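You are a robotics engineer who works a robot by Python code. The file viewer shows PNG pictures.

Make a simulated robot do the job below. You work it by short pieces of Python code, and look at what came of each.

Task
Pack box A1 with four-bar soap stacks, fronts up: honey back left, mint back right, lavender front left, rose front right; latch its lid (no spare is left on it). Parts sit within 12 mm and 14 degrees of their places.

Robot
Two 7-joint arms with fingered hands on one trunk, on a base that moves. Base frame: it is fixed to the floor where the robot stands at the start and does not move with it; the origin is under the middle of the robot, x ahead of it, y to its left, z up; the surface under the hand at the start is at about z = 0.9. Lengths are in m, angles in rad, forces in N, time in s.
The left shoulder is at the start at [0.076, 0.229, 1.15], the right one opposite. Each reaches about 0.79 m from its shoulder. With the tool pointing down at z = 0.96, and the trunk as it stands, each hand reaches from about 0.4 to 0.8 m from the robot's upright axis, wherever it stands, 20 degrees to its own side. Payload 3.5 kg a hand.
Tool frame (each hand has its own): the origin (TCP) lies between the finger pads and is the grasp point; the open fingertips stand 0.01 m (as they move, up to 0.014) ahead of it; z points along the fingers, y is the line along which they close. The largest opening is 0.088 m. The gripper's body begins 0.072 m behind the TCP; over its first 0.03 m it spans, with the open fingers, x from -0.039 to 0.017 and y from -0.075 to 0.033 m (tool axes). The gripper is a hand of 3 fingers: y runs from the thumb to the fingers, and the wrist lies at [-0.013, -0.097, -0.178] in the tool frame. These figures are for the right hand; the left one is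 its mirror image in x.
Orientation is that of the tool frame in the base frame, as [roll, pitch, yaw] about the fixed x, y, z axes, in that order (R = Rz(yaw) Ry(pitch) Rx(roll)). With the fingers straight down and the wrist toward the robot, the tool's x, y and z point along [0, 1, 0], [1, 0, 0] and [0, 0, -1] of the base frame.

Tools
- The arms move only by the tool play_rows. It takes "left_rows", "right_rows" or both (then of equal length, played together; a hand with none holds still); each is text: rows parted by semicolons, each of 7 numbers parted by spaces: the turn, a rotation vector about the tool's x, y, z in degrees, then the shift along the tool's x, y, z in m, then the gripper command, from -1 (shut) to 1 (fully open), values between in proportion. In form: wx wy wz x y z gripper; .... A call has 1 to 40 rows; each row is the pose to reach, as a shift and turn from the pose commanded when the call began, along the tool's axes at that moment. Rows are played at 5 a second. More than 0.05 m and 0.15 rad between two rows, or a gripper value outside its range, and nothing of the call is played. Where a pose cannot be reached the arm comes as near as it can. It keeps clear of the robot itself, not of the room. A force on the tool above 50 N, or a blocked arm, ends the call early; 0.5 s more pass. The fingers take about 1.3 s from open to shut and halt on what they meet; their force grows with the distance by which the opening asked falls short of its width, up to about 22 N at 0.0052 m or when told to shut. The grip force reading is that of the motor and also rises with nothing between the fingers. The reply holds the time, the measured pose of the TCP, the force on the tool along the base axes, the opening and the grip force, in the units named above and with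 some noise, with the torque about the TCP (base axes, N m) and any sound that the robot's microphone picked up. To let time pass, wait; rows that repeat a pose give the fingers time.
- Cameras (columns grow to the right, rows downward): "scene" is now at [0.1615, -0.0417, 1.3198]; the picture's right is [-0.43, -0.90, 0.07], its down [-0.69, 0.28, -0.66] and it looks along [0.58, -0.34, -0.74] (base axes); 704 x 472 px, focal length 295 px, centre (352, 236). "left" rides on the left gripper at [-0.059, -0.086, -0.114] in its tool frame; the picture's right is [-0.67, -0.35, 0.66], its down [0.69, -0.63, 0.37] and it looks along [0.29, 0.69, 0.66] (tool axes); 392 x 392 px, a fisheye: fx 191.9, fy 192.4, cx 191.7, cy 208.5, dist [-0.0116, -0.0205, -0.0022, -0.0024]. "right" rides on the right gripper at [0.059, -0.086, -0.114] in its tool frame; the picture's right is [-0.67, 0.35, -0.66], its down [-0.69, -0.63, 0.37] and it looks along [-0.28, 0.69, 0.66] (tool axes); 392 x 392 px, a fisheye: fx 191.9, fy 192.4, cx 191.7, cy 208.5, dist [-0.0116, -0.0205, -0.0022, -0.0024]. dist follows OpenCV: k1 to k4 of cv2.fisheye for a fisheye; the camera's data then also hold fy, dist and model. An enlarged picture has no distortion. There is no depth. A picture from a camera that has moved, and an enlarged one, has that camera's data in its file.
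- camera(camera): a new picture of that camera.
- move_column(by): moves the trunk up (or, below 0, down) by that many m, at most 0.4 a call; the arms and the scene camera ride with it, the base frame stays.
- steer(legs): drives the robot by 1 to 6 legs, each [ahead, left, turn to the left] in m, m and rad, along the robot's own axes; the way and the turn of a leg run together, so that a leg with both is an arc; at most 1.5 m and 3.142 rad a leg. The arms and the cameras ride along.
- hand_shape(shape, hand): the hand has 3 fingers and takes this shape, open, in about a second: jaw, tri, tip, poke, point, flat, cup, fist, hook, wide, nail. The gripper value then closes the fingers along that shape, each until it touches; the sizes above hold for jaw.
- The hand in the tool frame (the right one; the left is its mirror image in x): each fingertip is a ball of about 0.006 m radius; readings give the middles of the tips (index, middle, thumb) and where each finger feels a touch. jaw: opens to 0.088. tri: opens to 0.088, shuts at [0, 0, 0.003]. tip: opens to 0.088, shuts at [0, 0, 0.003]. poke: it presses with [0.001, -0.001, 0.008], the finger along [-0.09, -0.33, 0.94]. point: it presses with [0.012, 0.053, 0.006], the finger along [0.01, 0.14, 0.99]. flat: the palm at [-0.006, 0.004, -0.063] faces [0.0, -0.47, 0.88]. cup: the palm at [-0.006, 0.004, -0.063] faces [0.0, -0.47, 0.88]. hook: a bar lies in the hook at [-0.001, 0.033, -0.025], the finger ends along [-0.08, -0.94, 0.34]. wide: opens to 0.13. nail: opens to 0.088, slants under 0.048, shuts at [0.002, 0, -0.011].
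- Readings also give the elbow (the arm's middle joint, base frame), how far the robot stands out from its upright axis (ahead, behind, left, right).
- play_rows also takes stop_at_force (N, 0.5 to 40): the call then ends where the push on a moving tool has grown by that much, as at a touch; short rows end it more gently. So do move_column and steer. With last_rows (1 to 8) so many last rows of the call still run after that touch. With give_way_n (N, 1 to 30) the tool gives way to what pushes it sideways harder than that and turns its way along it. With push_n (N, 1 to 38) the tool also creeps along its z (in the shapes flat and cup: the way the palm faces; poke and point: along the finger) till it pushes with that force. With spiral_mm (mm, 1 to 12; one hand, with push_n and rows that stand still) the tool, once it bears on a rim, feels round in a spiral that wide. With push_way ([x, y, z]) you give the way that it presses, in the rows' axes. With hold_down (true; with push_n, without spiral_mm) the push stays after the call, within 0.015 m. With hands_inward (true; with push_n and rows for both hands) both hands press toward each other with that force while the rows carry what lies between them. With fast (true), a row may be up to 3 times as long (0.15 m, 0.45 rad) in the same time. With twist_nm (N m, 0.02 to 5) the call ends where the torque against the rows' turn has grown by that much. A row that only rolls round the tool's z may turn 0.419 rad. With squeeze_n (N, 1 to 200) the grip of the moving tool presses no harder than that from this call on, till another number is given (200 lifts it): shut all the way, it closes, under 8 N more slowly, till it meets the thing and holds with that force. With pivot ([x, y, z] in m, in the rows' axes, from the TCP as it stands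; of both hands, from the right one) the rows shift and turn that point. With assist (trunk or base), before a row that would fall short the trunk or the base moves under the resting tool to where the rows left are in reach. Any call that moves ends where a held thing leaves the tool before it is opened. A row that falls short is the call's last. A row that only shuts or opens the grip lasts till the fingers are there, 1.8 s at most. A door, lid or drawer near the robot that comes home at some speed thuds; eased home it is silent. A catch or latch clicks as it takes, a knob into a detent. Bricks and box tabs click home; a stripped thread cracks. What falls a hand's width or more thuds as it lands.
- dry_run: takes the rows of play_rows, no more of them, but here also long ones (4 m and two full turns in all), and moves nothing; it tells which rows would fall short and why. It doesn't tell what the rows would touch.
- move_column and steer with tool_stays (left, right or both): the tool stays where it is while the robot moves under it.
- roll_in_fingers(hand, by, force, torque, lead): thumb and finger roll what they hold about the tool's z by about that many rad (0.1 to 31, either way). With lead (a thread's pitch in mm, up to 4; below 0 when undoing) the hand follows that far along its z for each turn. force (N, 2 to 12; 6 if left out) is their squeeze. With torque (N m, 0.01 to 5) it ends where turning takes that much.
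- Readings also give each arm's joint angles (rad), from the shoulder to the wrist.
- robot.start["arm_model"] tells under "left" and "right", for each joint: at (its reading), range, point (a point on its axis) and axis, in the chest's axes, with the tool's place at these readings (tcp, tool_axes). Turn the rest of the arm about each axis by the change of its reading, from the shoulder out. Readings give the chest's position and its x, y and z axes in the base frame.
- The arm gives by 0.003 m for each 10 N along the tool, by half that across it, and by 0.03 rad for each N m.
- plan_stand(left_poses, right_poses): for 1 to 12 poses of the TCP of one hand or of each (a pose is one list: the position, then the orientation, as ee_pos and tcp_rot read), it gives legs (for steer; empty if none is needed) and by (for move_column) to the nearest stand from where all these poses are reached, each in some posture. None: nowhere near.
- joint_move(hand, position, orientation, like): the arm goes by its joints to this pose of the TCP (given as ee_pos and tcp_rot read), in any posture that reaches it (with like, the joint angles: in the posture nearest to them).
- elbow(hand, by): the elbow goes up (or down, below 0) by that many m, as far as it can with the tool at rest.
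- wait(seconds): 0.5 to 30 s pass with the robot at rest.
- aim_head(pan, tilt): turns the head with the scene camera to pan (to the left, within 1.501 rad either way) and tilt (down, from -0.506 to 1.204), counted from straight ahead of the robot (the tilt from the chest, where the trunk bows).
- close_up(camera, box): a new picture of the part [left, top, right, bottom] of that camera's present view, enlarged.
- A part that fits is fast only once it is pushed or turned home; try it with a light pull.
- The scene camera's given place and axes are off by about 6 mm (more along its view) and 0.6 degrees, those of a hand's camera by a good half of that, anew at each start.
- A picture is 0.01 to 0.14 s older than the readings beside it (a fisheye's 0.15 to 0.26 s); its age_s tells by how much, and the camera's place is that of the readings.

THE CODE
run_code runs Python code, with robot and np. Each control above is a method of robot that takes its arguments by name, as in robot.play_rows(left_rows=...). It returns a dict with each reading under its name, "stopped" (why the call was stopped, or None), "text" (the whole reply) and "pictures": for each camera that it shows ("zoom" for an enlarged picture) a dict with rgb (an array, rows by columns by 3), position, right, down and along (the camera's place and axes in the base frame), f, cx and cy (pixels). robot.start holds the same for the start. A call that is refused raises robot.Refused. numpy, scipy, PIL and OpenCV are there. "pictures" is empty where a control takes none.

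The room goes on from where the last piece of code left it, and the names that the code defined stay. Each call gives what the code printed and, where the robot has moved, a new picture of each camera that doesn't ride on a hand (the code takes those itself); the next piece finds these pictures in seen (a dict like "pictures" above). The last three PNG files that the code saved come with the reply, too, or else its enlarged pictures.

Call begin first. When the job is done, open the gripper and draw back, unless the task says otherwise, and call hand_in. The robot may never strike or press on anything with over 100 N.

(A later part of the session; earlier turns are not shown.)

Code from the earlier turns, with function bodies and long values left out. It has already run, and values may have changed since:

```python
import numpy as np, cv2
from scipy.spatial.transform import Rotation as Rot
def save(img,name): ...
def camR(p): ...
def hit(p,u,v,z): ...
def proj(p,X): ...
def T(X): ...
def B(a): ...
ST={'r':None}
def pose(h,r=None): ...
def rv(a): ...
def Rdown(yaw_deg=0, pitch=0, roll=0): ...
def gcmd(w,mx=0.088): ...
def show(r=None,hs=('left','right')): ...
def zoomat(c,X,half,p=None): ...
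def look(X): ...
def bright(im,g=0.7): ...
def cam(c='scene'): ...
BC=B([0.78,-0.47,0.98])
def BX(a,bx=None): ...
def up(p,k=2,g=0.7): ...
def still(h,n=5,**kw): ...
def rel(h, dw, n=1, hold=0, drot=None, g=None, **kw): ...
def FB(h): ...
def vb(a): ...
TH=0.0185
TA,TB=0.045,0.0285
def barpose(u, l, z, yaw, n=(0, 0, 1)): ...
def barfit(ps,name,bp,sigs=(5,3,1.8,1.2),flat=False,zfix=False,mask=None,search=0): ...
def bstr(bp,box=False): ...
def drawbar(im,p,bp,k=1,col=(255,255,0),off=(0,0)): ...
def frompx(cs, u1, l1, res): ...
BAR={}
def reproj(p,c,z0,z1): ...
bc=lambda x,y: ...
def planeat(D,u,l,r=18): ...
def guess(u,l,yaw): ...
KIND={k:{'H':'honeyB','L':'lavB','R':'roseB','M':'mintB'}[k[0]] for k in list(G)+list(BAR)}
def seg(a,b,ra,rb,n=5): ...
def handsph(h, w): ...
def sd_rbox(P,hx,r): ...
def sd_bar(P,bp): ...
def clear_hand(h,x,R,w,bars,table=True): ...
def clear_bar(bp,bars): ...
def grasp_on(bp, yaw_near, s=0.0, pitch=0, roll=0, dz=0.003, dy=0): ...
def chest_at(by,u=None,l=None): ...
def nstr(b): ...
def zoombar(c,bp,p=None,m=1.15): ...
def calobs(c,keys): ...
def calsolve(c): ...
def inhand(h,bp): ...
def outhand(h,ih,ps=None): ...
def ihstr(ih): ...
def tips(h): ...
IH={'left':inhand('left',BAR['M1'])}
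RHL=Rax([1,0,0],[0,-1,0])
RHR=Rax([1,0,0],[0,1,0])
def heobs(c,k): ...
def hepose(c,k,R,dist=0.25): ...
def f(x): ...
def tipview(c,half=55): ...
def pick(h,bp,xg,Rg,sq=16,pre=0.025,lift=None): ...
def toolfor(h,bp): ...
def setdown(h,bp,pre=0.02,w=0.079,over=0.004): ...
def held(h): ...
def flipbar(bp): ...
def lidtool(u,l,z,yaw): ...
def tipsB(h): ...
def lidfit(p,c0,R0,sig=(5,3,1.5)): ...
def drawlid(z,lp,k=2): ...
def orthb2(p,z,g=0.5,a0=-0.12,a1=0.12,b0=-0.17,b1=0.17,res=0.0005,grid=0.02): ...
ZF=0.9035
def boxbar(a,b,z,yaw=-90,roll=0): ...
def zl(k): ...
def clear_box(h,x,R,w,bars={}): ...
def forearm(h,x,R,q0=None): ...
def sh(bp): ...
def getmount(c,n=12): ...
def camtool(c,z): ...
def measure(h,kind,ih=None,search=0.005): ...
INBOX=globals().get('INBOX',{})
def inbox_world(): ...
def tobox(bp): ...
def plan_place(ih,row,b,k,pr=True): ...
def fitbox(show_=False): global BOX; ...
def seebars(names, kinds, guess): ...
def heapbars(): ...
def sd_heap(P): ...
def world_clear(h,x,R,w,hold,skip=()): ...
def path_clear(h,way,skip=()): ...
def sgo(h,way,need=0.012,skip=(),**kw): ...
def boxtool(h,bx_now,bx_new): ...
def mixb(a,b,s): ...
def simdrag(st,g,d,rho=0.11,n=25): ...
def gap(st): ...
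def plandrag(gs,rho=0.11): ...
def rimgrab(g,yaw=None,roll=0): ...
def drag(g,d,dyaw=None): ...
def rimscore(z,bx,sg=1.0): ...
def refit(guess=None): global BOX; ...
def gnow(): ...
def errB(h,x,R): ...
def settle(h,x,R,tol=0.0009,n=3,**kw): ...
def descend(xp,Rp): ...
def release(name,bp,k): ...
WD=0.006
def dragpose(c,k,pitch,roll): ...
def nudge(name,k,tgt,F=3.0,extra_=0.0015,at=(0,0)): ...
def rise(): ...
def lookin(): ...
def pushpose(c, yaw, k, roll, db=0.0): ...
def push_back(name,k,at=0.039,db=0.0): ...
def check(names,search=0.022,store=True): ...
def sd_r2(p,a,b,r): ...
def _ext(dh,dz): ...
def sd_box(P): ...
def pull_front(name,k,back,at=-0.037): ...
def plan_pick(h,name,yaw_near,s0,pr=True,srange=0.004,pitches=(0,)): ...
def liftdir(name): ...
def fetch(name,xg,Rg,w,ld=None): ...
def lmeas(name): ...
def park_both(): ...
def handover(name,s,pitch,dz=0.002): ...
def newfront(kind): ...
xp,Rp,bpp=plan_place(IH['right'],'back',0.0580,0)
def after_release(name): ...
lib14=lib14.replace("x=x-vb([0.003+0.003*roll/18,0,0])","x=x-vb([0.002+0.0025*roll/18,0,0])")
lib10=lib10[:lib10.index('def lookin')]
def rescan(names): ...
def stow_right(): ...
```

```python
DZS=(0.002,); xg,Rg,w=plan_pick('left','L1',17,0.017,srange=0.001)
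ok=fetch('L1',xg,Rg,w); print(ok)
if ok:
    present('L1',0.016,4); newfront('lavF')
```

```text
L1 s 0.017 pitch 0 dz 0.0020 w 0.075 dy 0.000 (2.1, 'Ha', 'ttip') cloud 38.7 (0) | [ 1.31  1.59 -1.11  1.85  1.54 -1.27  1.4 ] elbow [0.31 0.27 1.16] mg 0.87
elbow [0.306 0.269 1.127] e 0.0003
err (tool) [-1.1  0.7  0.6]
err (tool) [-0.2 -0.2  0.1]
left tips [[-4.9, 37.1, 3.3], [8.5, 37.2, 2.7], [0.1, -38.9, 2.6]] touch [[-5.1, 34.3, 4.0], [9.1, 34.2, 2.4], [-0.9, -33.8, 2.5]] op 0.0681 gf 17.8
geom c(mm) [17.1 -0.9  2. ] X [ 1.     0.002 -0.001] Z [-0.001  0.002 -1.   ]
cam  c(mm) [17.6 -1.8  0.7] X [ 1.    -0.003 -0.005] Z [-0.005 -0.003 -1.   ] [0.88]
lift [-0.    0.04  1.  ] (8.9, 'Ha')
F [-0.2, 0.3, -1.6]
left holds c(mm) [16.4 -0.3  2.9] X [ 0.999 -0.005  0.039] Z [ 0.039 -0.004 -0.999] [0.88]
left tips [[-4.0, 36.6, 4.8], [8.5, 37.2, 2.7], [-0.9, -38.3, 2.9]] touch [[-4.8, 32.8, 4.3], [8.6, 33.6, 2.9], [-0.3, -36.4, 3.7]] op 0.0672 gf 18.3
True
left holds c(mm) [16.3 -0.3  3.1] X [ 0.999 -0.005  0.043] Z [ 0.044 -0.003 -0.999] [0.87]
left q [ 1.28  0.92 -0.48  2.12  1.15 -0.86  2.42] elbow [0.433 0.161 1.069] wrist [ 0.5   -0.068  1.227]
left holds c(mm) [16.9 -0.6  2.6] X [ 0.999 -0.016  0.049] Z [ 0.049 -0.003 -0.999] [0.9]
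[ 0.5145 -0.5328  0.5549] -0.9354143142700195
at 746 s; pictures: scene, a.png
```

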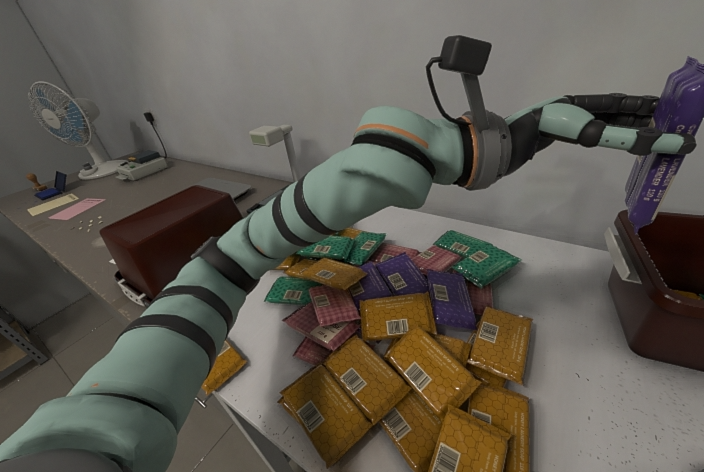

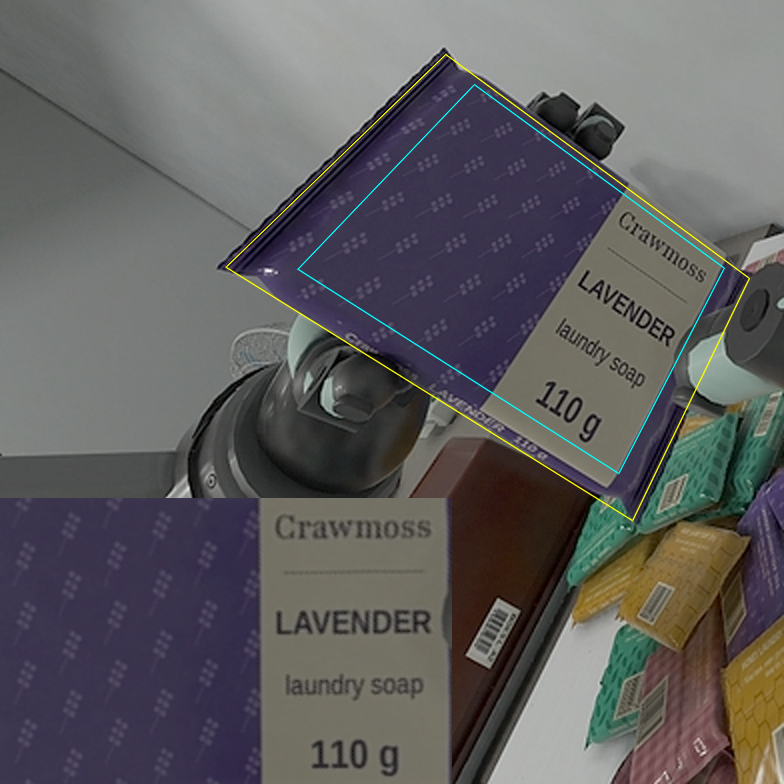

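```python
def rmeas(name):
    ih,sc,z,bp=measure('right',KIND[name]); t=np.array(ST['r']['right_fingertips']); print('right holds',ihstr(ih),sc,'tips mid y %.1f'%(((t[0,1]+t[1,1])/2+t[2,1])*500)); assert sc[0]>0.6
    IH['right']=ih
handover('L1',0.015,4,dz=0.0015); rmeas('L1'); park_both(); rmeas('L1')
look(BC); fitbox(); xp,Rp,bpp=plan_place(IH['right'],'front',0.0580,0)
```

```text
finger gap 7.6
err [ 0.7 -0.4 -0.6]
right tips [[5.4, 36.6, 3.9], [-8.7, 36.7, 3.2], [0.1, -39.1, 3.5]] touch [[4.6, 33.2, 3.5], [-9.0, 32.9, 2.8], [-0.5, -35.1, 1.9]] op 0.0673 gf 19.4
right holds c(mm) [14.7 -1.6  2.3] X [-0.996 -0.001 -0.091] Z [ 0.091  0.006 -0.996] [0.96] tips mid y -2.0
right holds c(mm) [15.1 -1.6  3.8] X [-0.987 -0.006 -0.163] Z [ 0.163  0.012 -0.987] [0.98] tips mid y -2.0
box {'u': 0.7835, 'l': -0.4469, 'yaw': 10.08} moved [0.8 0.2 0.2]
plan a,dz,roll,pitch [-34.3  27.1   8.4  -0.5] min 1.1 [(1.1, 'box', 'ttip'), (1.4, 'Hc', 'ftip'), (3.1, 'box', 'thumb'), (4.1, 'box', 'flange')] forearm (40.1, 0.0001, array([ 0.451, -0.636,  1.13 ]))
at 763 s; pictures: scene, 1168_zoom.png, 1176_zoom.png, 1180_zoom.png
```

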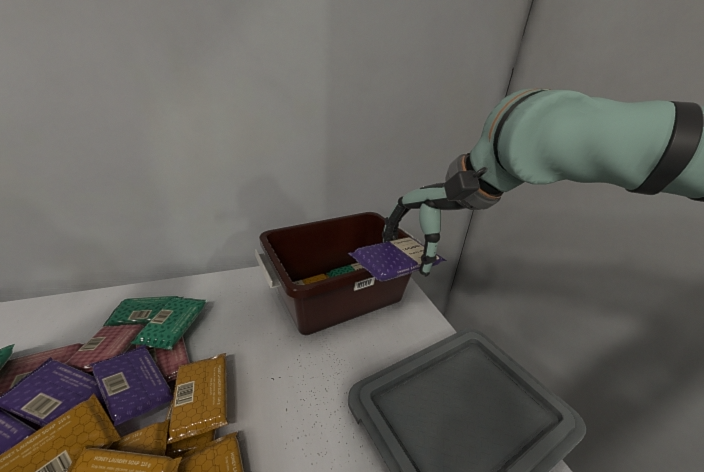

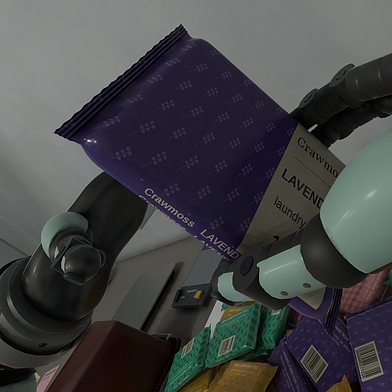

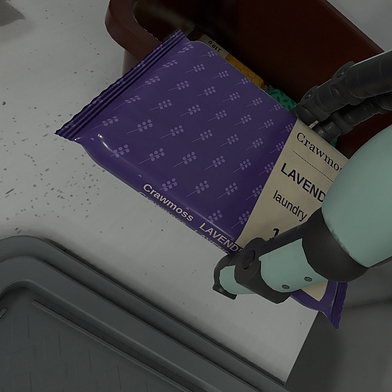

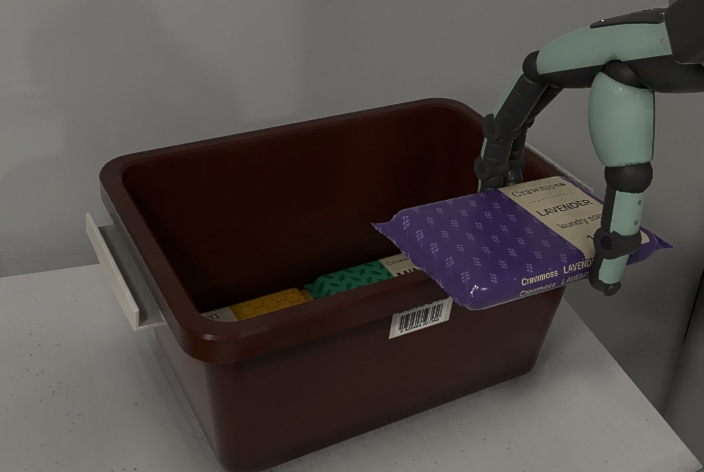

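```python
descend(xp,Rp); release('L1',bpp,0); after_release('L1')
rise(); lookin(); fitbox(); check(['Hc','M1','R1','L1'])
```

```text
forearm (40.1, 0.0001, array([ 0.45 , -0.602,  1.228]))
at release [ 0.  -0.8  0.1] [0.  0.1 0. ] [0.2 0.1 1. ] forearm (40.2, 0.0001, array([ 0.449, -0.601,  1.226]))
right tips [[5.5, 40.3, 3.1], [-9.6, 40.2, 4.2], [-0.2, -41.1, 3.0]] touch [] op 0.0712 gf 0.1
landed [-36.8  56.5 913.1] yaw -89.9 [-0.005  0.042  0.999] [0.66]
box {'u': 0.7824, 'l': -0.447, 'yaw': 10.08} moved [-1.1 -0.1  0. ]
Hc a,b,z [ 34.6  58.5 912.1] (z 911.5) yaw 90.6 n [0.008 0.002 1.   ] [0.94]
M1 a,b,z [ 38.9 -57.2 914. ] (z 911.5) yaw -90.1 n [-0.009  0.003  1.   ] [0.99]
R1 a,b,z [-38.  -56.9 913.4] (z 911.5) yaw 89.8 n [-0.013  0.005  1.   ] [0.93]
L1 a,b,z [-35.9  57.2 911.9] (z 911.5) yaw -89.8 n [-0.006  0.038  0.999] [0.92]
at 784 s; pictures: scene, in.png
```

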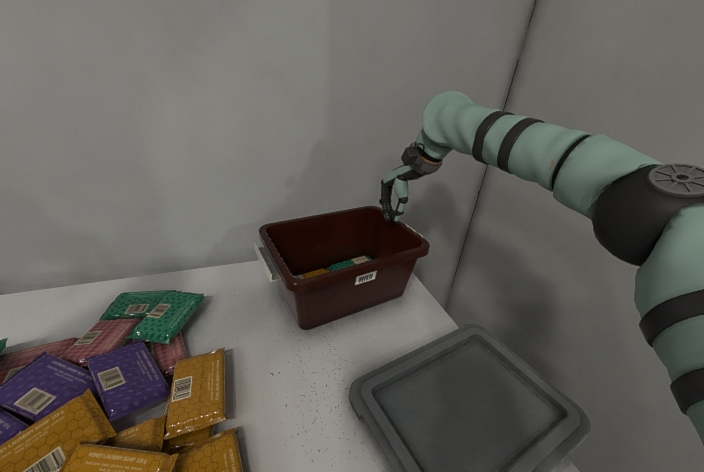

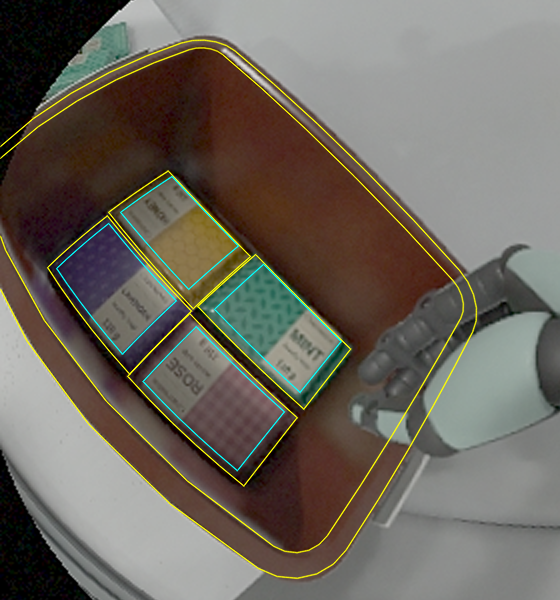

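```python
z=zoomat('right',BX([-0.02,0.01,0.915]),38); save(up(z,2,0.6),'a.png')
```

```text
at 784 s; pictures: a.png
```

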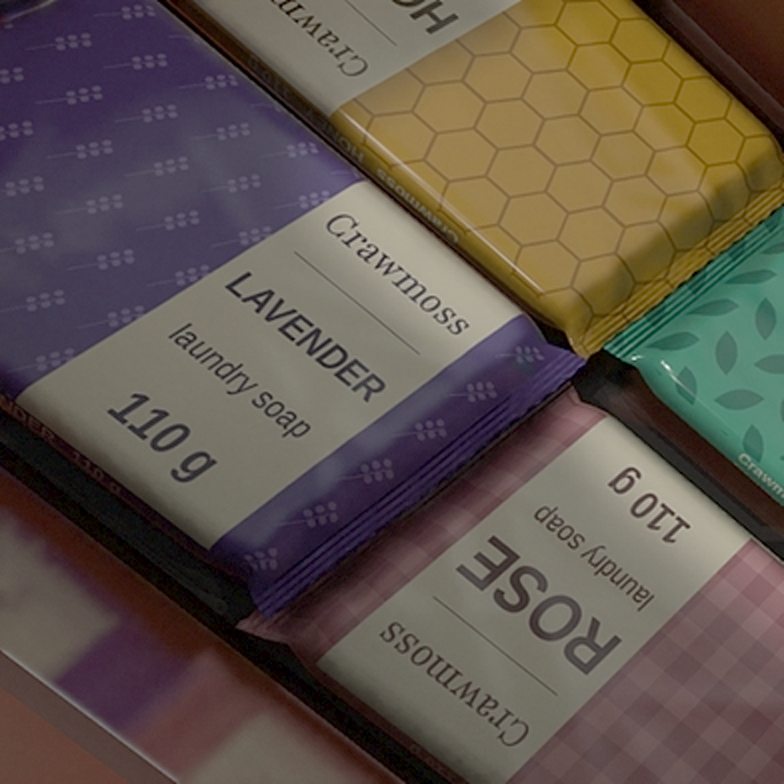

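```python
def press_on(a,b,k,F=8,slide=None):
    S,L=handsph('right',WD); m=~np.isin(L,['ftip','ttip'])
    for roll in np.arange(3,30,1.5):
        x,R=dragpose((a,b),k,0,roll)
        if (sd_box(S[:,:3]@R.T+x)-S[:,3])[m].min()>0.007: break
    xx,RR=pose('right')
    sgo('right',[(np.r_[x[:2],max(xx[2],x[2]+0.03)],R,gcmd(WD)),(x+[0,0,0.016],R,None)],need=0.003,step=0.012,astep=0.06,hold=1)
    r=rel('right',[0,0,-0.022],n=14,stop_at_force=1.5); t=np.array(tipsB('right')); z0=min(t[:2,2]); print('roll',roll,'top at %.1f'%((z0-0.006)*1000),'nominal %.1f'%((ZF+TH*(k+1))*1000))
    pw=[float(v) for v in pose('right')[1].T@np.array([0,0,-1.])]
    still('right',8,push_n=F,push_way=pw); t=np.array(tipsB('right')); print('pressed %.1f'%((min(t[:2,2])-0.006)*1000),FB('right'))
    if slide is not None:
        rel('right',vb(slide),n=4,hold=1,push_n=F,push_way=pw); t=np.array(tipsB('right')); print('slid %.1f'%((min(t[:2,2])-0.006)*1000),FB('right'))
    rel('right',[0,0,0.02],n=4)
press_on(-0.034,0.022,0,F=8,slide=[0.001,0.003,0])
rise(); lookin(); fitbox(); check(['Hc','M1','R1','L1']); z=zoomat('right',BX([-0.02,0.01,0.915]),38); save(up(z,2,0.6),'a.png')
```

```text
STOPPED: stopped in row 11 (right hand): the force on the tool changed by as much as was asked; the commanded pose now 
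roll 15.0 top at 921.9 nominal 919.5
pressed 921.6 [-0.3  0.1  8.7]
slid 922.0 [-0.7 -3.1  8.5]
box {'u': 0.7825, 'l': -0.4471, 'yaw': 10.01} moved [ 0.1 -0.1 -0.1]
Hc a,b,z [ 34.9  60.1 912.2] (z 911.5) yaw 90.8 n [0.012 0.004 1.   ] [0.94]
M1 a,b,z [ 39.4 -55.6 914.3] (z 911.5) yaw -89.9 n [-0.006  0.005  1.   ] [0.99]
R1 a,b,z [-37.1 -55.5 913.9] (z 911.5) yaw 89.9 n [-0.004  0.011  1.   ] [0.93]
L1 a,b,z [-34.9  58.9 912.2] (z 911.5) yaw -89.5 n [-0.001  0.034  0.999] [0.92]
at 801 s; pictures: scene, in.png, a.png
```

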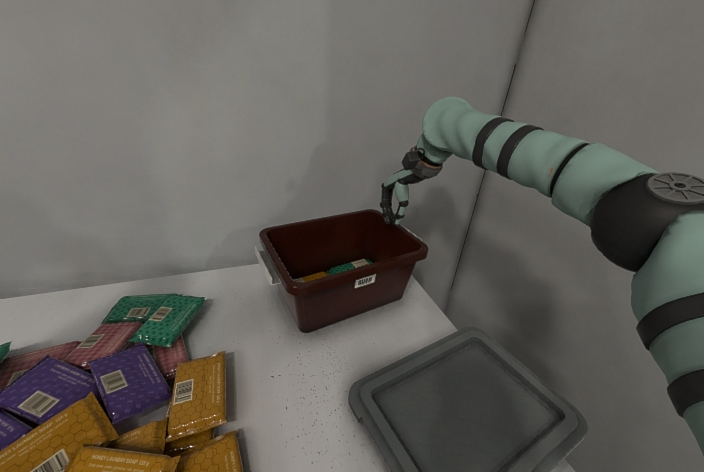

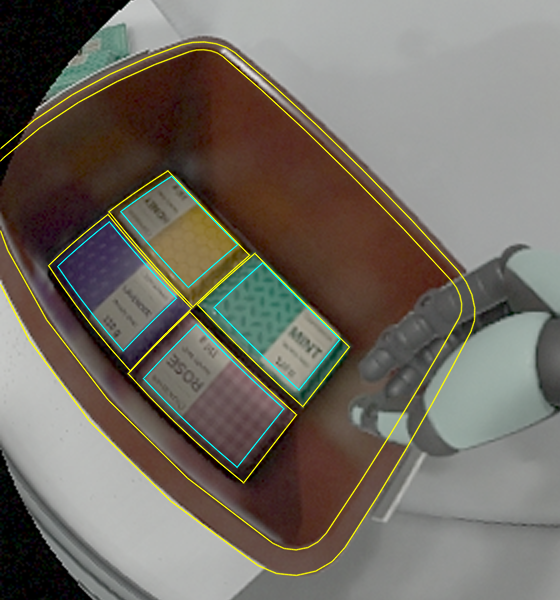

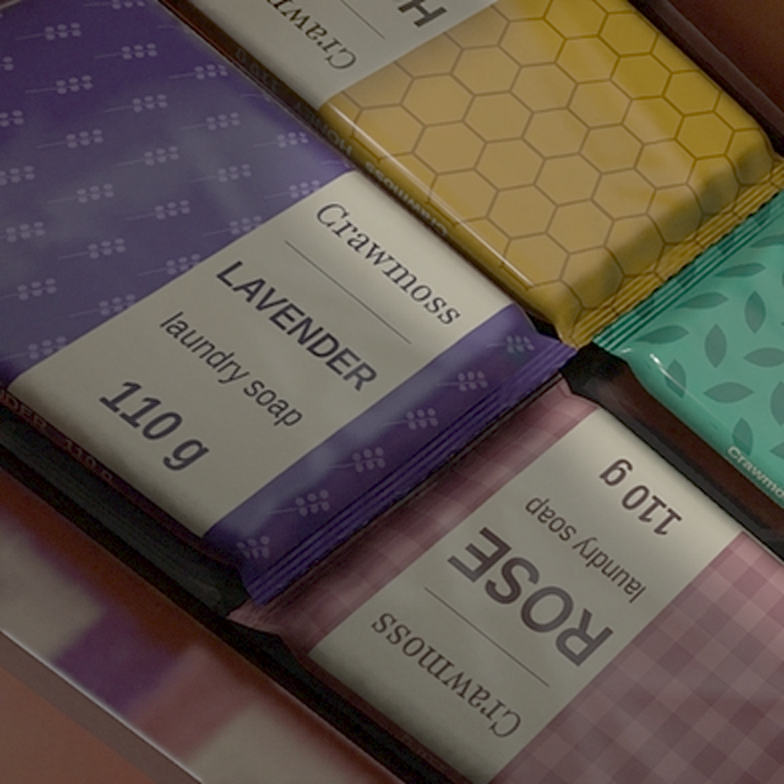

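View /workdir/runs/start0/lib2.py

```text
     1	
     2	AM=robot.start['arm_model']
     3	ST={'r':None}
     4	GRIP=globals().get('GRIP',{'left':1.0,'right':1.0})
     5	def upd(r):
     6	    if 'left_ee_pos' in r: ST['r']=r
     7	    return r
     8	def E2R(e): return Rot.from_euler('xyz',e).as_matrix()
     9	def R2E(R): return [float(x) for x in Rot.from_matrix(R).as_euler('xyz')]
    10	def pose(h,r=None):
    11	    r=r or ST['r']; return np.array(r[h+'_ee_pos'],float),E2R(r[h+'_tcp_rot'])
    12	def joints(h): return np.array(ST['r'][h+'_joint angles'])
    13	def chest(r=None):
    14	    r=r or ST['r']; return np.array(r['chest position']),np.array(r['chest axes']).T
    15	def rv(a): return Rot.from_rotvec(a).as_matrix()
    16	def fk(h,q,ch=None,full=False):
    17	    m=AM[h]; R=np.eye(3); t=np.zeros(3); P=[];A=[]
    18	    for i in range(7):
    19	        a=np.array(m['axis'][i]); a=a/np.linalg.norm(a); p=np.array(m['point'][i])
    20	        P.append(R@p+t); A.append(R@a)
    21	        d=q[i]-m['at'][i]; K=np.array([[0,-a[2],a[1]],[a[2],0,-a[0]],[-a[1],a[0],0]])
    22	        Ri=np.eye(3)+np.sin(d)*K+(1-np.cos(d))*K@K
    23	        t=t+R@(p-Ri@p); R=R@Ri
    24	    x=R@np.array(m['tcp'])+t; Rt=R@np.array(m['tool_axes']).T
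    25	    c,C=ch if ch is not None else chest()
    26	    x=C@x+c; Rt=C@Rt
    27	    if full: return x,Rt,np.array(P)@C.T+c,np.array(A)@C.T
    28	    return x,Rt
    29	def ik(h,x,R,q0,ch=None,it=120,qref=None,mg=0.05):
    30	    rg=np.array(AM[h]['range']); q=np.array(q0,float)
    31	    for k in range(it):
    32	        xx,RR,P,A=fk(h,q,ch,True)
    33	        e=np.r_[x-xx,0.3*Rot.from_matrix(R@RR.T).as_rotvec()]
    34	        if np.linalg.norm(e)<3e-4 and (qref is None or k>25): break
    35	        J=np.vstack([np.cross(A,xx-P).T,0.3*A.T])
    36	        Ji=J.T@np.linalg.inv(J@J.T+1e-3*np.eye(6))
    37	        dq=Ji@e
    38	        if qref is not None and k<25: dq+=0.2*(np.eye(7)-Ji@J)@(qref-q)
    39	        dq*=min(1,0.3/max(1e-9,np.abs(dq).max()))
    40	        q=np.clip(q+dq,rg[:,0]+mg,rg[:,1]-mg)
    41	    return q,float(np.linalg.norm(e))
    42	RT=np.stack([nT,lT,[0,0,1.]],1)
    43	def Rdown(yaw_deg=0,pitch=0,roll=0):
    44	    # yaw: direction of tool y in the table frame; pitch about tool y; roll about tool x
    45	    R0=np.array([[0,1,0],[1,0,0],[0,0,-1.]]).T
    46	    return RT@rv([0,0,np.radians(yaw_deg)])@R0@rv([0,np.radians(pitch),0])@rv([np.radians(roll),0,0])
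    47	def gcmd(w,mx=0.088): return float(np.clip(2*w/mx-1,-1,1))
    48	def mkrows(h,way,step=0.03,astep=0.12,n=None,ease=True):
    49	    x0,R0=pose(h); rows=[]; xp,Rp=x0,R0; gp=GRIP[h]
    50	    for wi,(x,R,g) in enumerate(way):
    51	        x=xp if x is None else np.asarray(x,float); R=Rp if R is None else R; g=gp if g is None else g
    52	        w=Rot.from_matrix(Rp.T@R).as_rotvec()
    53	        k=n[wi] if n is not None else nrows(xp,Rp,x,R,step,astep)
    54	        for i in range(1,k+1):
    55	            s=i/k
    56	            xi=xp+(x-xp)*s; Ri=Rp@rv(w*s)
    57	            rows.append(np.r_[np.degrees(Rot.from_matrix(R0.T@Ri).as_rotvec()),R0.T@(xi-x0),g])
    58	        xp,Rp,gp=x,R,g
    59	    return rows
    60	def nrows(xp,Rp,x,R,step,astep):
    61	    return max(1,int(np.ceil(max(np.linalg.norm(x-xp)/step,Rot.from_matrix(Rp.T@R).magnitude()/astep))))
    62	def txt(rows): return '; '.join(' '.join('%.5f'%v for v in r) for r in rows)
    63	def show(r=None,hs=('left','right')):
    64	    r=r or ST['r']
    65	    for h in hs:
    66	        x,R=pose(h,r); Rt=RT.T@R
    67	        print(h[0],'T',T(x),'y',Rt[:,1].round(3),'z',Rt[:,2].round(3),'F',(RT.T@np.array(r[h+'_contact_force'])).round(1),'op',r[h+'_opening'],'gf',r[h+'_grasp_force'])
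    68	def extra(r):
    69	    ls=[l for l in r['text'].split('\n') if not l.startswith(('left_','right_','time_s','trunk travel','robot x','stands out','chest','head pan'))]
    70	    ls+=[l for l in r['text'].split('\n') if 'touch' in l and l.startswith(('left_','right_')) and VERB]
    71	    if r.get('stopped'): print('STOPPED:',r['stopped'])
    72	    ls=[l for l in ls if l.strip() and (not r.get('stopped') or r['stopped'] not in l)]
    73	    if ls: print(' | '.join(ls))
    74	VERB=False
    75	def go(h,way,step=0.03,astep=0.12,hold=0,**kw):
    76	    if isinstance(way,tuple): way=[way]
    77	    rows=mkrows(h,way,step,astep); rows+= [rows[-1]]*hold
    78	    assert len(rows)<=40,len(rows)
    79	    r=upd(robot.play_rows(**{h+'_rows':txt(rows)},**kw)); GRIP[h]=float(rows[-1][6]); extra(r)
    80	    return r
    81	def dry(h,way,step=0.04,astep=0.14):
    82	    if isinstance(way,tuple): way=[way]
    83	    rows=mkrows(h,way,step,astep)
    84	    r=robot.dry_run(**{h+'_rows':txt(rows)}); return r['text']
    85	def jm(h,x,R,like=None):
    86	    kw={} if like is None else {'like':[float(v) for v in like]}
    87	    r=upd(robot.joint_move(hand=h,position=[float(v) for v in x],orientation=R2E(R),**kw)); extra(r); return r
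    88	def grip(h,g,n=2,**kw):
    89	    r=upd(robot.play_rows(**{h+'_rows':'; '.join(['0 0 0 0 0 0 %.4f'%g]*n)},**kw)); GRIP[h]=g; extra(r); return r
    90	def cam(c='scene'): return robot.camera(camera=c)['pictures'][c]
    91	def zoom(c,box): return robot.close_up(camera=c,box=[int(round(v)) for v in box])['pictures']['zoom']
    92	def zoomat(c,X,half,p=None):
    93	    p=p or cam(c); u,v=proj(p,X); H,W=p['rgb'].shape[:2]
    94	    hv=half*H/W
    95	    u=np.clip(u,half,W-half); v=np.clip(v,hv,H-hv)
    96	    return zoom(c,[u-half,v-hv,u+half,v+hv])
    97	def rpose():
    98	    x,y,hd=ST['r']['robot x, y, heading']; return T(np.array([x,y,0.]))[:2],hd-th
    99	def look(X):
   100	    c,C=chest(); hd=ST['r']['robot x, y, heading'][2]
   101	    hp=c+C@np.array([0.03,0,0.23])
   102	    d=C.T@(np.asarray(X)-hp)
   103	    pan=np.arctan2(d[1],d[0]); tilt=np.arctan2(-d[2],np.hypot(d[0],d[1]))
   104	    return upd(robot.aim_head(pan=float(np.clip(pan,-1.5,1.5)),tilt=float(np.clip(tilt,-0.5,1.2))))
   105	def drive(u,l,hd=0,**kw):
   106	    p,h0=rpose(); d=np.array([u,l])-p; legs=[]
   107	    if abs(hd-h0)>0.004: legs.append([0,0,float(hd-h0)]); h0=hd
   108	    a=d[0]*np.cos(h0)+d[1]*np.sin(h0); b=-d[0]*np.sin(h0)+d[1]*np.cos(h0)
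   109	    if np.hypot(a,b)>0.003: legs.append([float(a),float(b),0])
   110	    if not legs: return
   111	    r=upd(robot.steer(legs=legs,**kw)); extra(r); print('robot',rpose(),r['stands out']); return r
   112	
```

```python
import inspect, glob
stow_right(); look(B([0.62,0.10,0.93]))
rescan(['Ha','M2','M4','L4','R3'])
p=cam(); z=zoomat('scene',B([0.62,0.08,0.93]),175,p); im=up(z,2,0.7)
for n,bp in heapbars().items():
    drawbar(im,z,bp,2); uv=proj(z,bp[0])*2; cv2.putText(im,n,(int(uv[0]),int(uv[1])),0,0.7,(255,0,0),2)
save(im,'heap.png'); save(up(z,2,0.7),'heap0.png')
for n,bp in heapbars().items(): print(n,KIND[n],bstr(bp))
print(INBOX.keys()); print(RHL.round(2),RHR.round(2))
```

```text
Ha across [-0.2 -0.1 -0.2] along 0.5 turn 0.4 [0.85] 
M2 across [-0.1 -0.1 -0.2] along -0.9 turn 0.2 [0.96] 
M4 across [-0.2 -0.2 -0.2] along -0.5 turn 0.3 [0.95] 
L4 across [-0.2 -0.2 -0.3] along -1.0 turn 0.2 [0.84] 
R3 across [-0.1 -0.2 -0.2] along 3.4 turn 0.6 [0.73] 
H0 honeyB c [0.3687 0.2058 0.9075] yaw 80.2 n [-0.016 -0.005  1.   ]
R2 roseB c [0.8627 0.2702 0.908 ] yaw 97.1 n [ 0.005 -0.005  1.   ]
Ha honeyB c [0.5936 0.1132 0.9454] yaw -92.5 n [0.178 0.09  0.98 ]
Hb honeyB c [ 0.564  -0.0363  0.9365] yaw -59.4 n [-0.344 -0.095  0.934]
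Hd honeyB c [ 0.508  -0.1118  0.9337] yaw -113.7 n [-0.351  0.134  0.927]
He honeyB c [ 0.4602 -0.0364  0.9235] yaw -107.9 n [-0.011 -0.007  1.   ]
Hf honeyB c [ 0.395  -0.014   0.9235] yaw -107.9 n [-0.013 -0.009  1.   ]
Hg honeyB c [ 0.4199 -0.186   0.921 ] yaw -179.0 n [-0.311  0.003  0.95 ]
Hh honeyB c [ 0.6079 -0.1864  0.9233] yaw -175.7 n [-0.01   0.011  1.   ]
L2 lavB c [ 0.6497 -0.0117  0.9334] yaw -122.8 n [-0.11  -0.181  0.977]
L3 lavB c [0.6055 0.0474 0.9286] yaw -129.0 n [-0.13   0.104  0.986]
L4 lavB c [ 0.6468 -0.0947  0.9322] yaw -151.1 n [ 0.072 -0.281  0.957]
R3 roseB c [0.5433 0.0795 0.9312] yaw -128.4 n [0.208 0.037 0.977]
R4 roseF c [0.5    0.0741 0.9246] yaw -92.8 n [0.225 0.035 0.974]
R5 roseB c [ 0.7414 -0.0329  0.9168] yaw 169.1 n [ 0.192 -0.031  0.981]
R6 roseB c [0.7284 0.0556 0.9078] yaw -84.2 n [ 0.012 -0.005  1.   ]
M2 mintB c [0.624  0.3052 0.9296] yaw 115.0 n [-0.051  0.114  0.992]
M3 mintB c [0.7555 0.2603 0.9167] yaw -86.3 n [-0.014  0.187  0.982]
M4 mintB c [ 0.7674 -0.1264  0.9236] yaw 154.6 n [-0.005  0.003  1.   ]
M5 mintB c [ 0.8277 -0.0685  0.9077] yaw -100.8 n [-0.001  0.     1.   ]
M7 mintB c [0.5502 0.1778 0.9076] yaw -67.9 n [0.001 0.    1.   ]
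R7 roseB c [ 0.7   -0.122  0.908] yaw -171.0 n [0. 0. 1.]
dict_keys(['M1', 'R1', 'Hc', 'L1'])
[[ 0.    0.92 -0.39]
 [ 0.   -0.39 -0.92]
 [-1.    0.    0.  ]] [[ 0.    0.92  0.39]
 [ 0.   -0.39  0.92]
 [ 1.    0.    0.  ]]
at 805 s; pictures: scene, scan.png, heap.png, heap0.png
```

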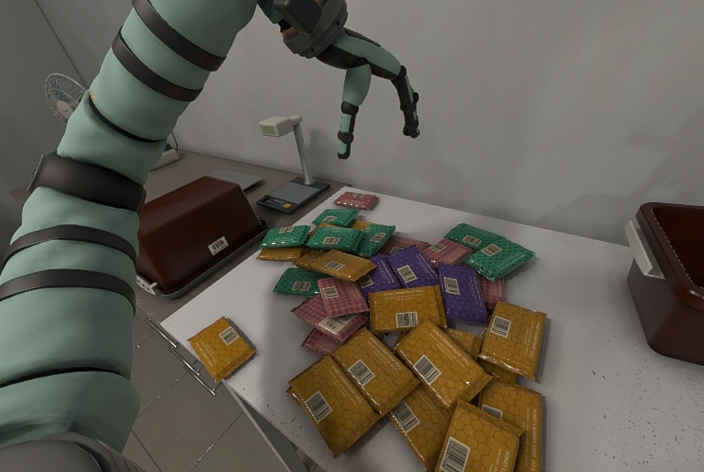

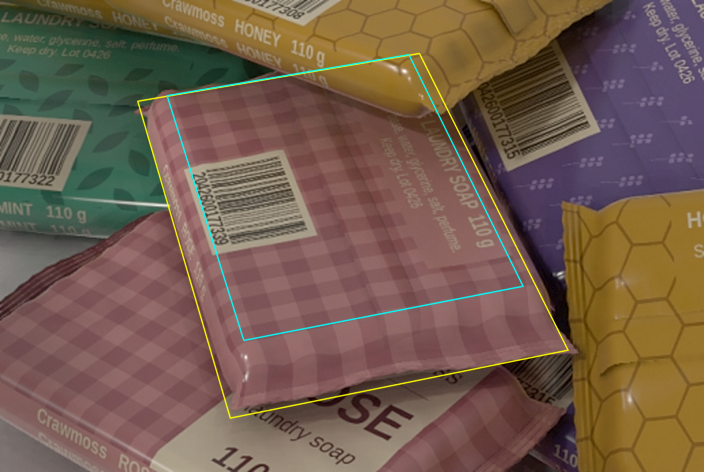

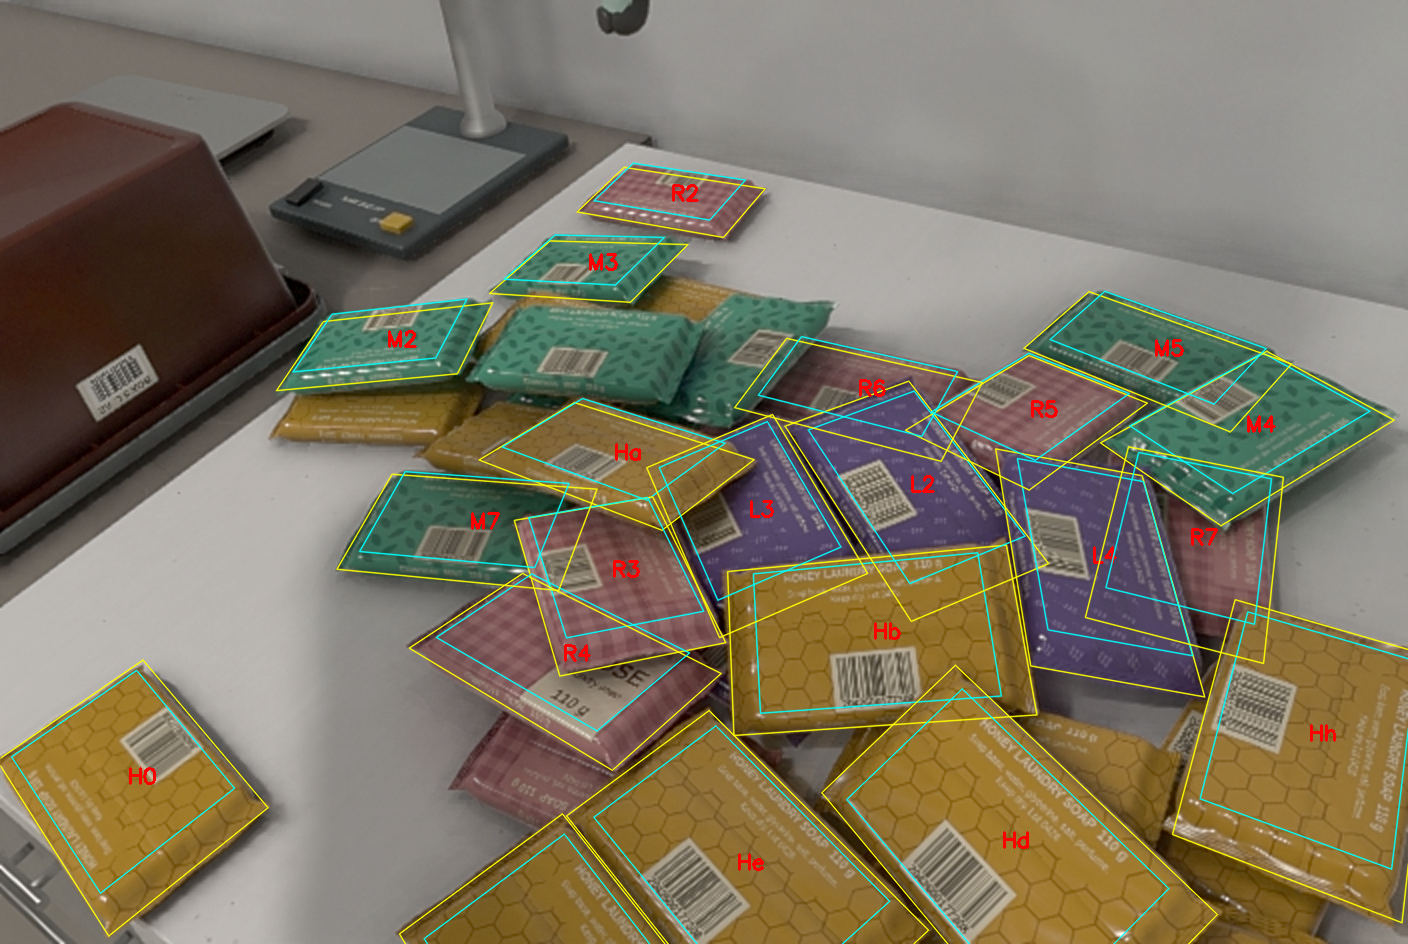

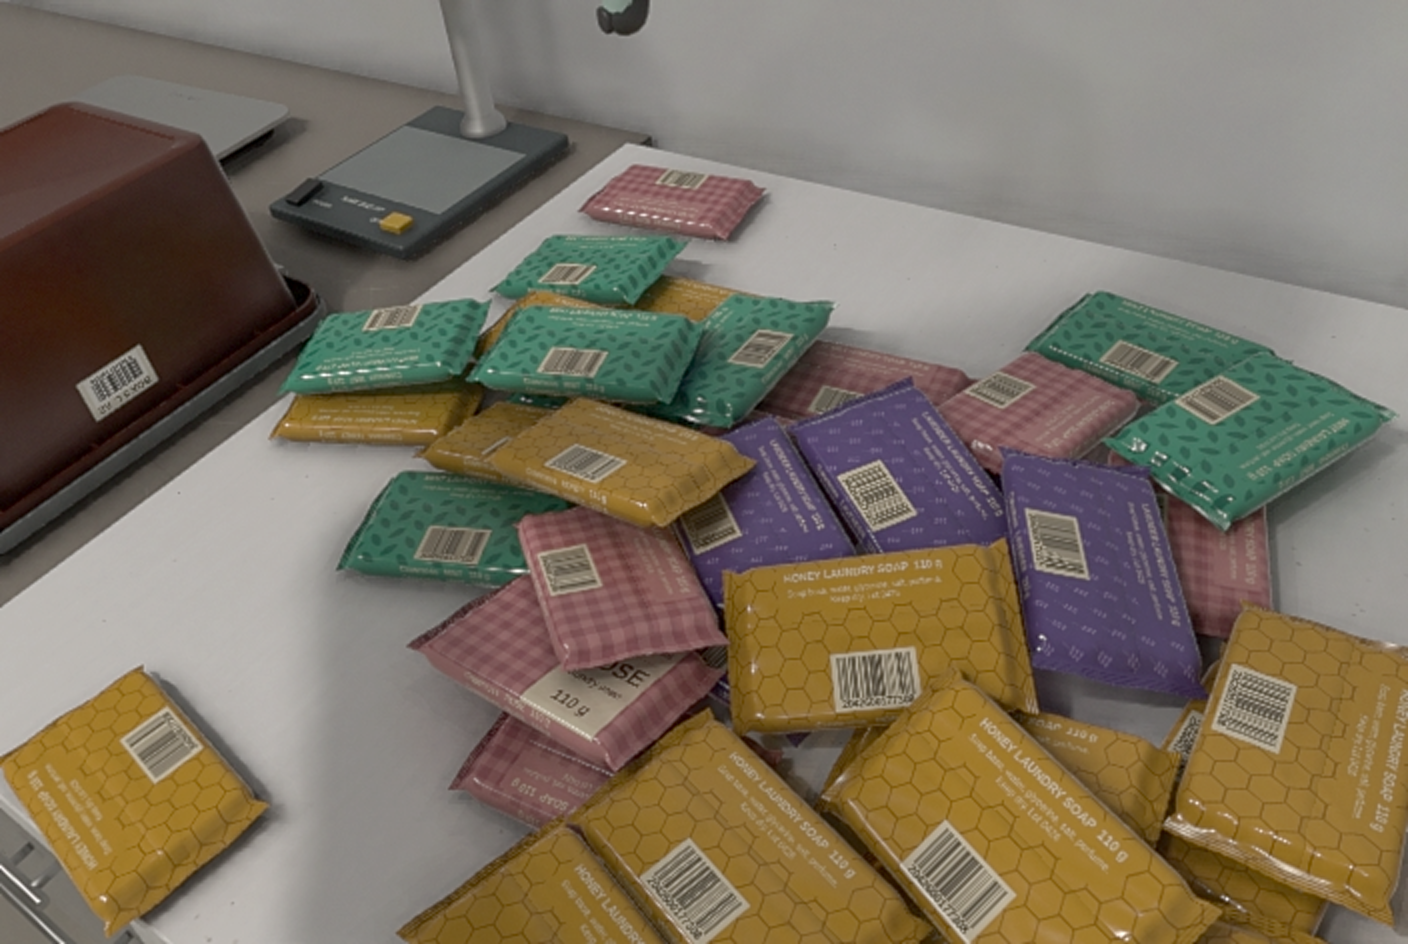

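```python
DZS=(0.002,)
xg,Rg,w=plan_pick('left','Ha',0,0.017,srange=0.002)
plan_pick('left','L4',-61,0.017,srange=0.002)
plan_pick('left','M2',25,-0.017,srange=0.002)
plan_pick('left','M4',65,-0.017,srange=0.002)
plan_pick('left','M3',4,-0.017,srange=0.002)
print(clear_bar(BAR['Ha'],{k:b for k,b in heapbars().items() if k!='Ha'})[:3]); liftdir('Ha')
show()
```

```text
Ha s 0.015 pitch 0 dz 0.0020 w 0.077 dy 0.002 (-1.0, 'L3', 'ftip') cloud 8.9 (0) | [ 1.31  1.69 -1.11  1.98  1.87 -1.18  0.98] elbow [0.28 0.27 1.17] mg 0.74
L4 s 0.019 pitch 0 dz 0.0020 w 0.075 dy 0.000 (-6.4, 'Hb', 'thumb') cloud 36.3 (0) | [ 1.47  1.01 -1.06  1.75  1.95 -1.56  0.43] elbow [0.44 0.16 1.1 ] mg 0.91
M2 s -0.017 pitch 0 dz 0.0020 w 0.079 dy 0.000 (9, '', '') cloud 4.2 (0) | [ 1.19  1.85 -1.29  1.57  1.8  -0.76  0.82] elbow [0.24 0.28 1.18] mg 0.72
M4 s -0.015 pitch 0 dz 0.0020 w 0.072 dy 0.000 (0.09999999999999998, 'R5', 'ftip') cloud 8.7 (0) | [ 2.07  0.43 -2.07  1.    2.2  -1.7   2.55] elbow [ 0.48 -0.04  1.2 ] mg 0.45
M3 s -0.017 pitch 0 dz 0.0020 w 0.079 dy 0.000 (7.9, 'table', 'ftip') cloud -3.8 (39) | [ 1.2   1.21 -0.79  0.75  2.02 -1.17  0.13] elbow [0.38 0.22 1.08] mg 0.84
[(0.2, 'L3'), (8.2, 'R3'), (17.9, 'M7')]
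lift [0.18 0.09 0.98] (4.0, 'L3')
l T [0.5777 0.0009 1.2   ] y [ 0.903 -0.429 -0.002] z [-0.003 -0.003 -1.   ] F [ 0.3 -0.8 -0.2] op 0.0805 gf 0.0
r T [ 0.6184 -0.4992  1.1724] y [ 0.984  0.176 -0.003] z [-0.063  0.338 -0.939] F [ 0.2 -0.8  0.1] op 0.0803 gf 0.0
at 805 s; pictures: none, as the robot has not moved
```

```python
def table_cl(h,name,yaw,ss,pitches=(0,),ws=(0.075,),dz=0.002,rolls=(0,)):
    bp=sh(BAR[name]); oth={k:sh(b) for k,b in heapbars().items() if k!=name and np.linalg.norm(b[0]-bp[0])<0.17}
    for s in ss:
        for pt in pitches:
          for ro in rolls:
            for w in ws:
                x,R=grasp_on(bp,yaw,s,pt,ro,dz=dz); print('s %.3f p %d r %d w %.3f'%(s,pt,ro,w),clear_hand(h,x,R,w,oth)[:2],'| shut',clear_hand(h,x,R,0.066,oth)[:2])
table_cl('left','Ha',0,(0.017,0.013,0.010,0.006),(0,),(0.075,0.079))
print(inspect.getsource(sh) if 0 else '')
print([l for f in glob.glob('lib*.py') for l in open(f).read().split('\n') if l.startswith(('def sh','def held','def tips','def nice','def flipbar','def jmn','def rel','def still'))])
print(T(sh(BAR['Ha'])[0])-T(BAR['Ha'][0]))
z=zoomat('scene',BAR['Ha'][0],55); im=up(z,2,0.7)
for n in ['Ha','L3','R3']: drawbar(im,z,BAR[n],2)
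save(im,'a.png')
```

```text
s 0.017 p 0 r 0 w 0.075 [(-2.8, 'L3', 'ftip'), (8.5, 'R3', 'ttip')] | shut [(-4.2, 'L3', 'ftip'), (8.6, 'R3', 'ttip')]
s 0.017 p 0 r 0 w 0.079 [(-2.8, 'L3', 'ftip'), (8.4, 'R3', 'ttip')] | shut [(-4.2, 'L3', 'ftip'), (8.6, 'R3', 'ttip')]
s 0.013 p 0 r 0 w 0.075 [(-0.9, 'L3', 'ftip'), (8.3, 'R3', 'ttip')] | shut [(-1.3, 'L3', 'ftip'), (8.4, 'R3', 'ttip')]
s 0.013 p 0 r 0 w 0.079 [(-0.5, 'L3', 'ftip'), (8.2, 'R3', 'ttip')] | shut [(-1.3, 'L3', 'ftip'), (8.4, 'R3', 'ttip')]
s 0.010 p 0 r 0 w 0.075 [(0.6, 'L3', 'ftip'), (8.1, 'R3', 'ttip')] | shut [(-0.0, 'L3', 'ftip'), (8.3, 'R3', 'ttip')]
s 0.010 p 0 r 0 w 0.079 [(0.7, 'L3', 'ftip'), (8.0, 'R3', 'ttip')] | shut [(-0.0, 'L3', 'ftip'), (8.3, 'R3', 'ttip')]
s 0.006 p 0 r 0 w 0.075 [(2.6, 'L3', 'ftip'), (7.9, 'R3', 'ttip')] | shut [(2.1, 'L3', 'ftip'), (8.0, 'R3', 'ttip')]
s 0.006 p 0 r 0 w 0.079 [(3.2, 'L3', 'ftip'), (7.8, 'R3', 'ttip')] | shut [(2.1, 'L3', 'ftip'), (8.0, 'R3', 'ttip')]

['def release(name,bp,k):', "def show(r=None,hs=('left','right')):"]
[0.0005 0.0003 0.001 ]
at 805 s; pictures: a.png
```

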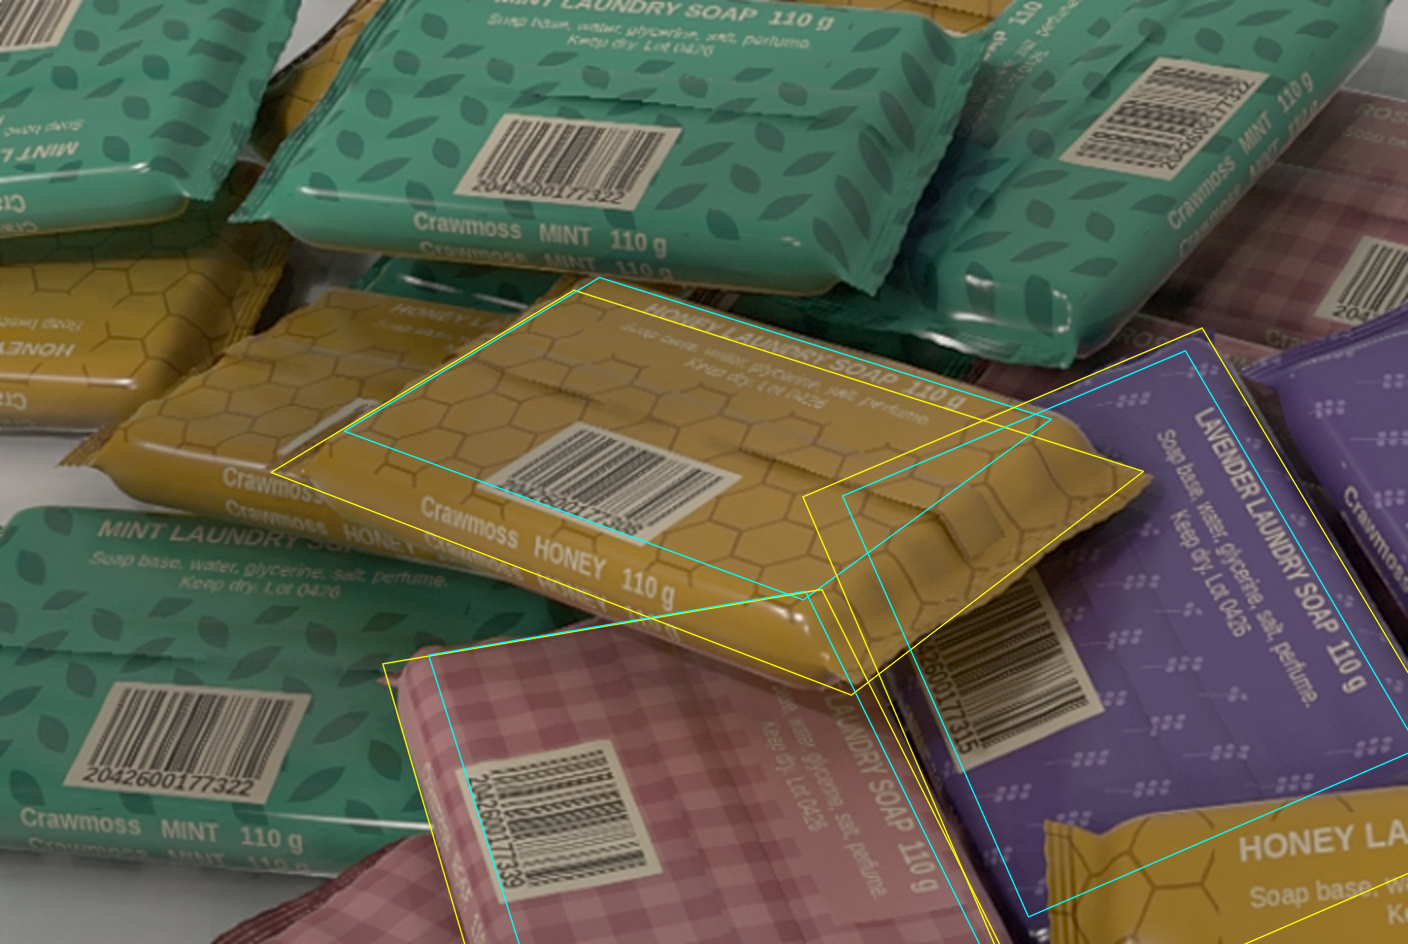

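```python
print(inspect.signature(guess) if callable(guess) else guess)
def quad_guess(z,pts,k=2):
    # face corners (clockwise from text's top left) in picture z -> pose by PnP
    obj=np.array([[-TA,TB,TH/2],[TA,TB,TH/2],[TA,-TB,TH/2],[-TA,-TB,TH/2]])
    K=np.array([[z['f'],0,z['cx']],[0,z['f'],z['cy']],[0,0,1.]])
    ok,r,t=cv2.solvePnP(obj,np.array(pts,float)/k,K,None,flags=cv2.SOLVEPNP_ITERATIVE)
    C=camR(z); return z['position']+C@t.ravel(),C@rv(r.ravel())
def ray_guess(z,uv,zc,yaw,n=(0,0,1),k=2):
    X=T(hit(z,uv[0]/k,uv[1]/k,zc+0.008)); return barpose(X[0],X[1],zc,yaw,n)
z=zoomat('scene',B([0.68,0.17,0.93]),60); 
g6=barpose(0.66,0.19,0.94,-75,(-0.1,0,1))
im=up(z,2,0.7); drawbar(im,z,g6,2); save(im,'a.png'); ZM=z
```

```text
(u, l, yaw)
at 805 s; pictures: a.png
```

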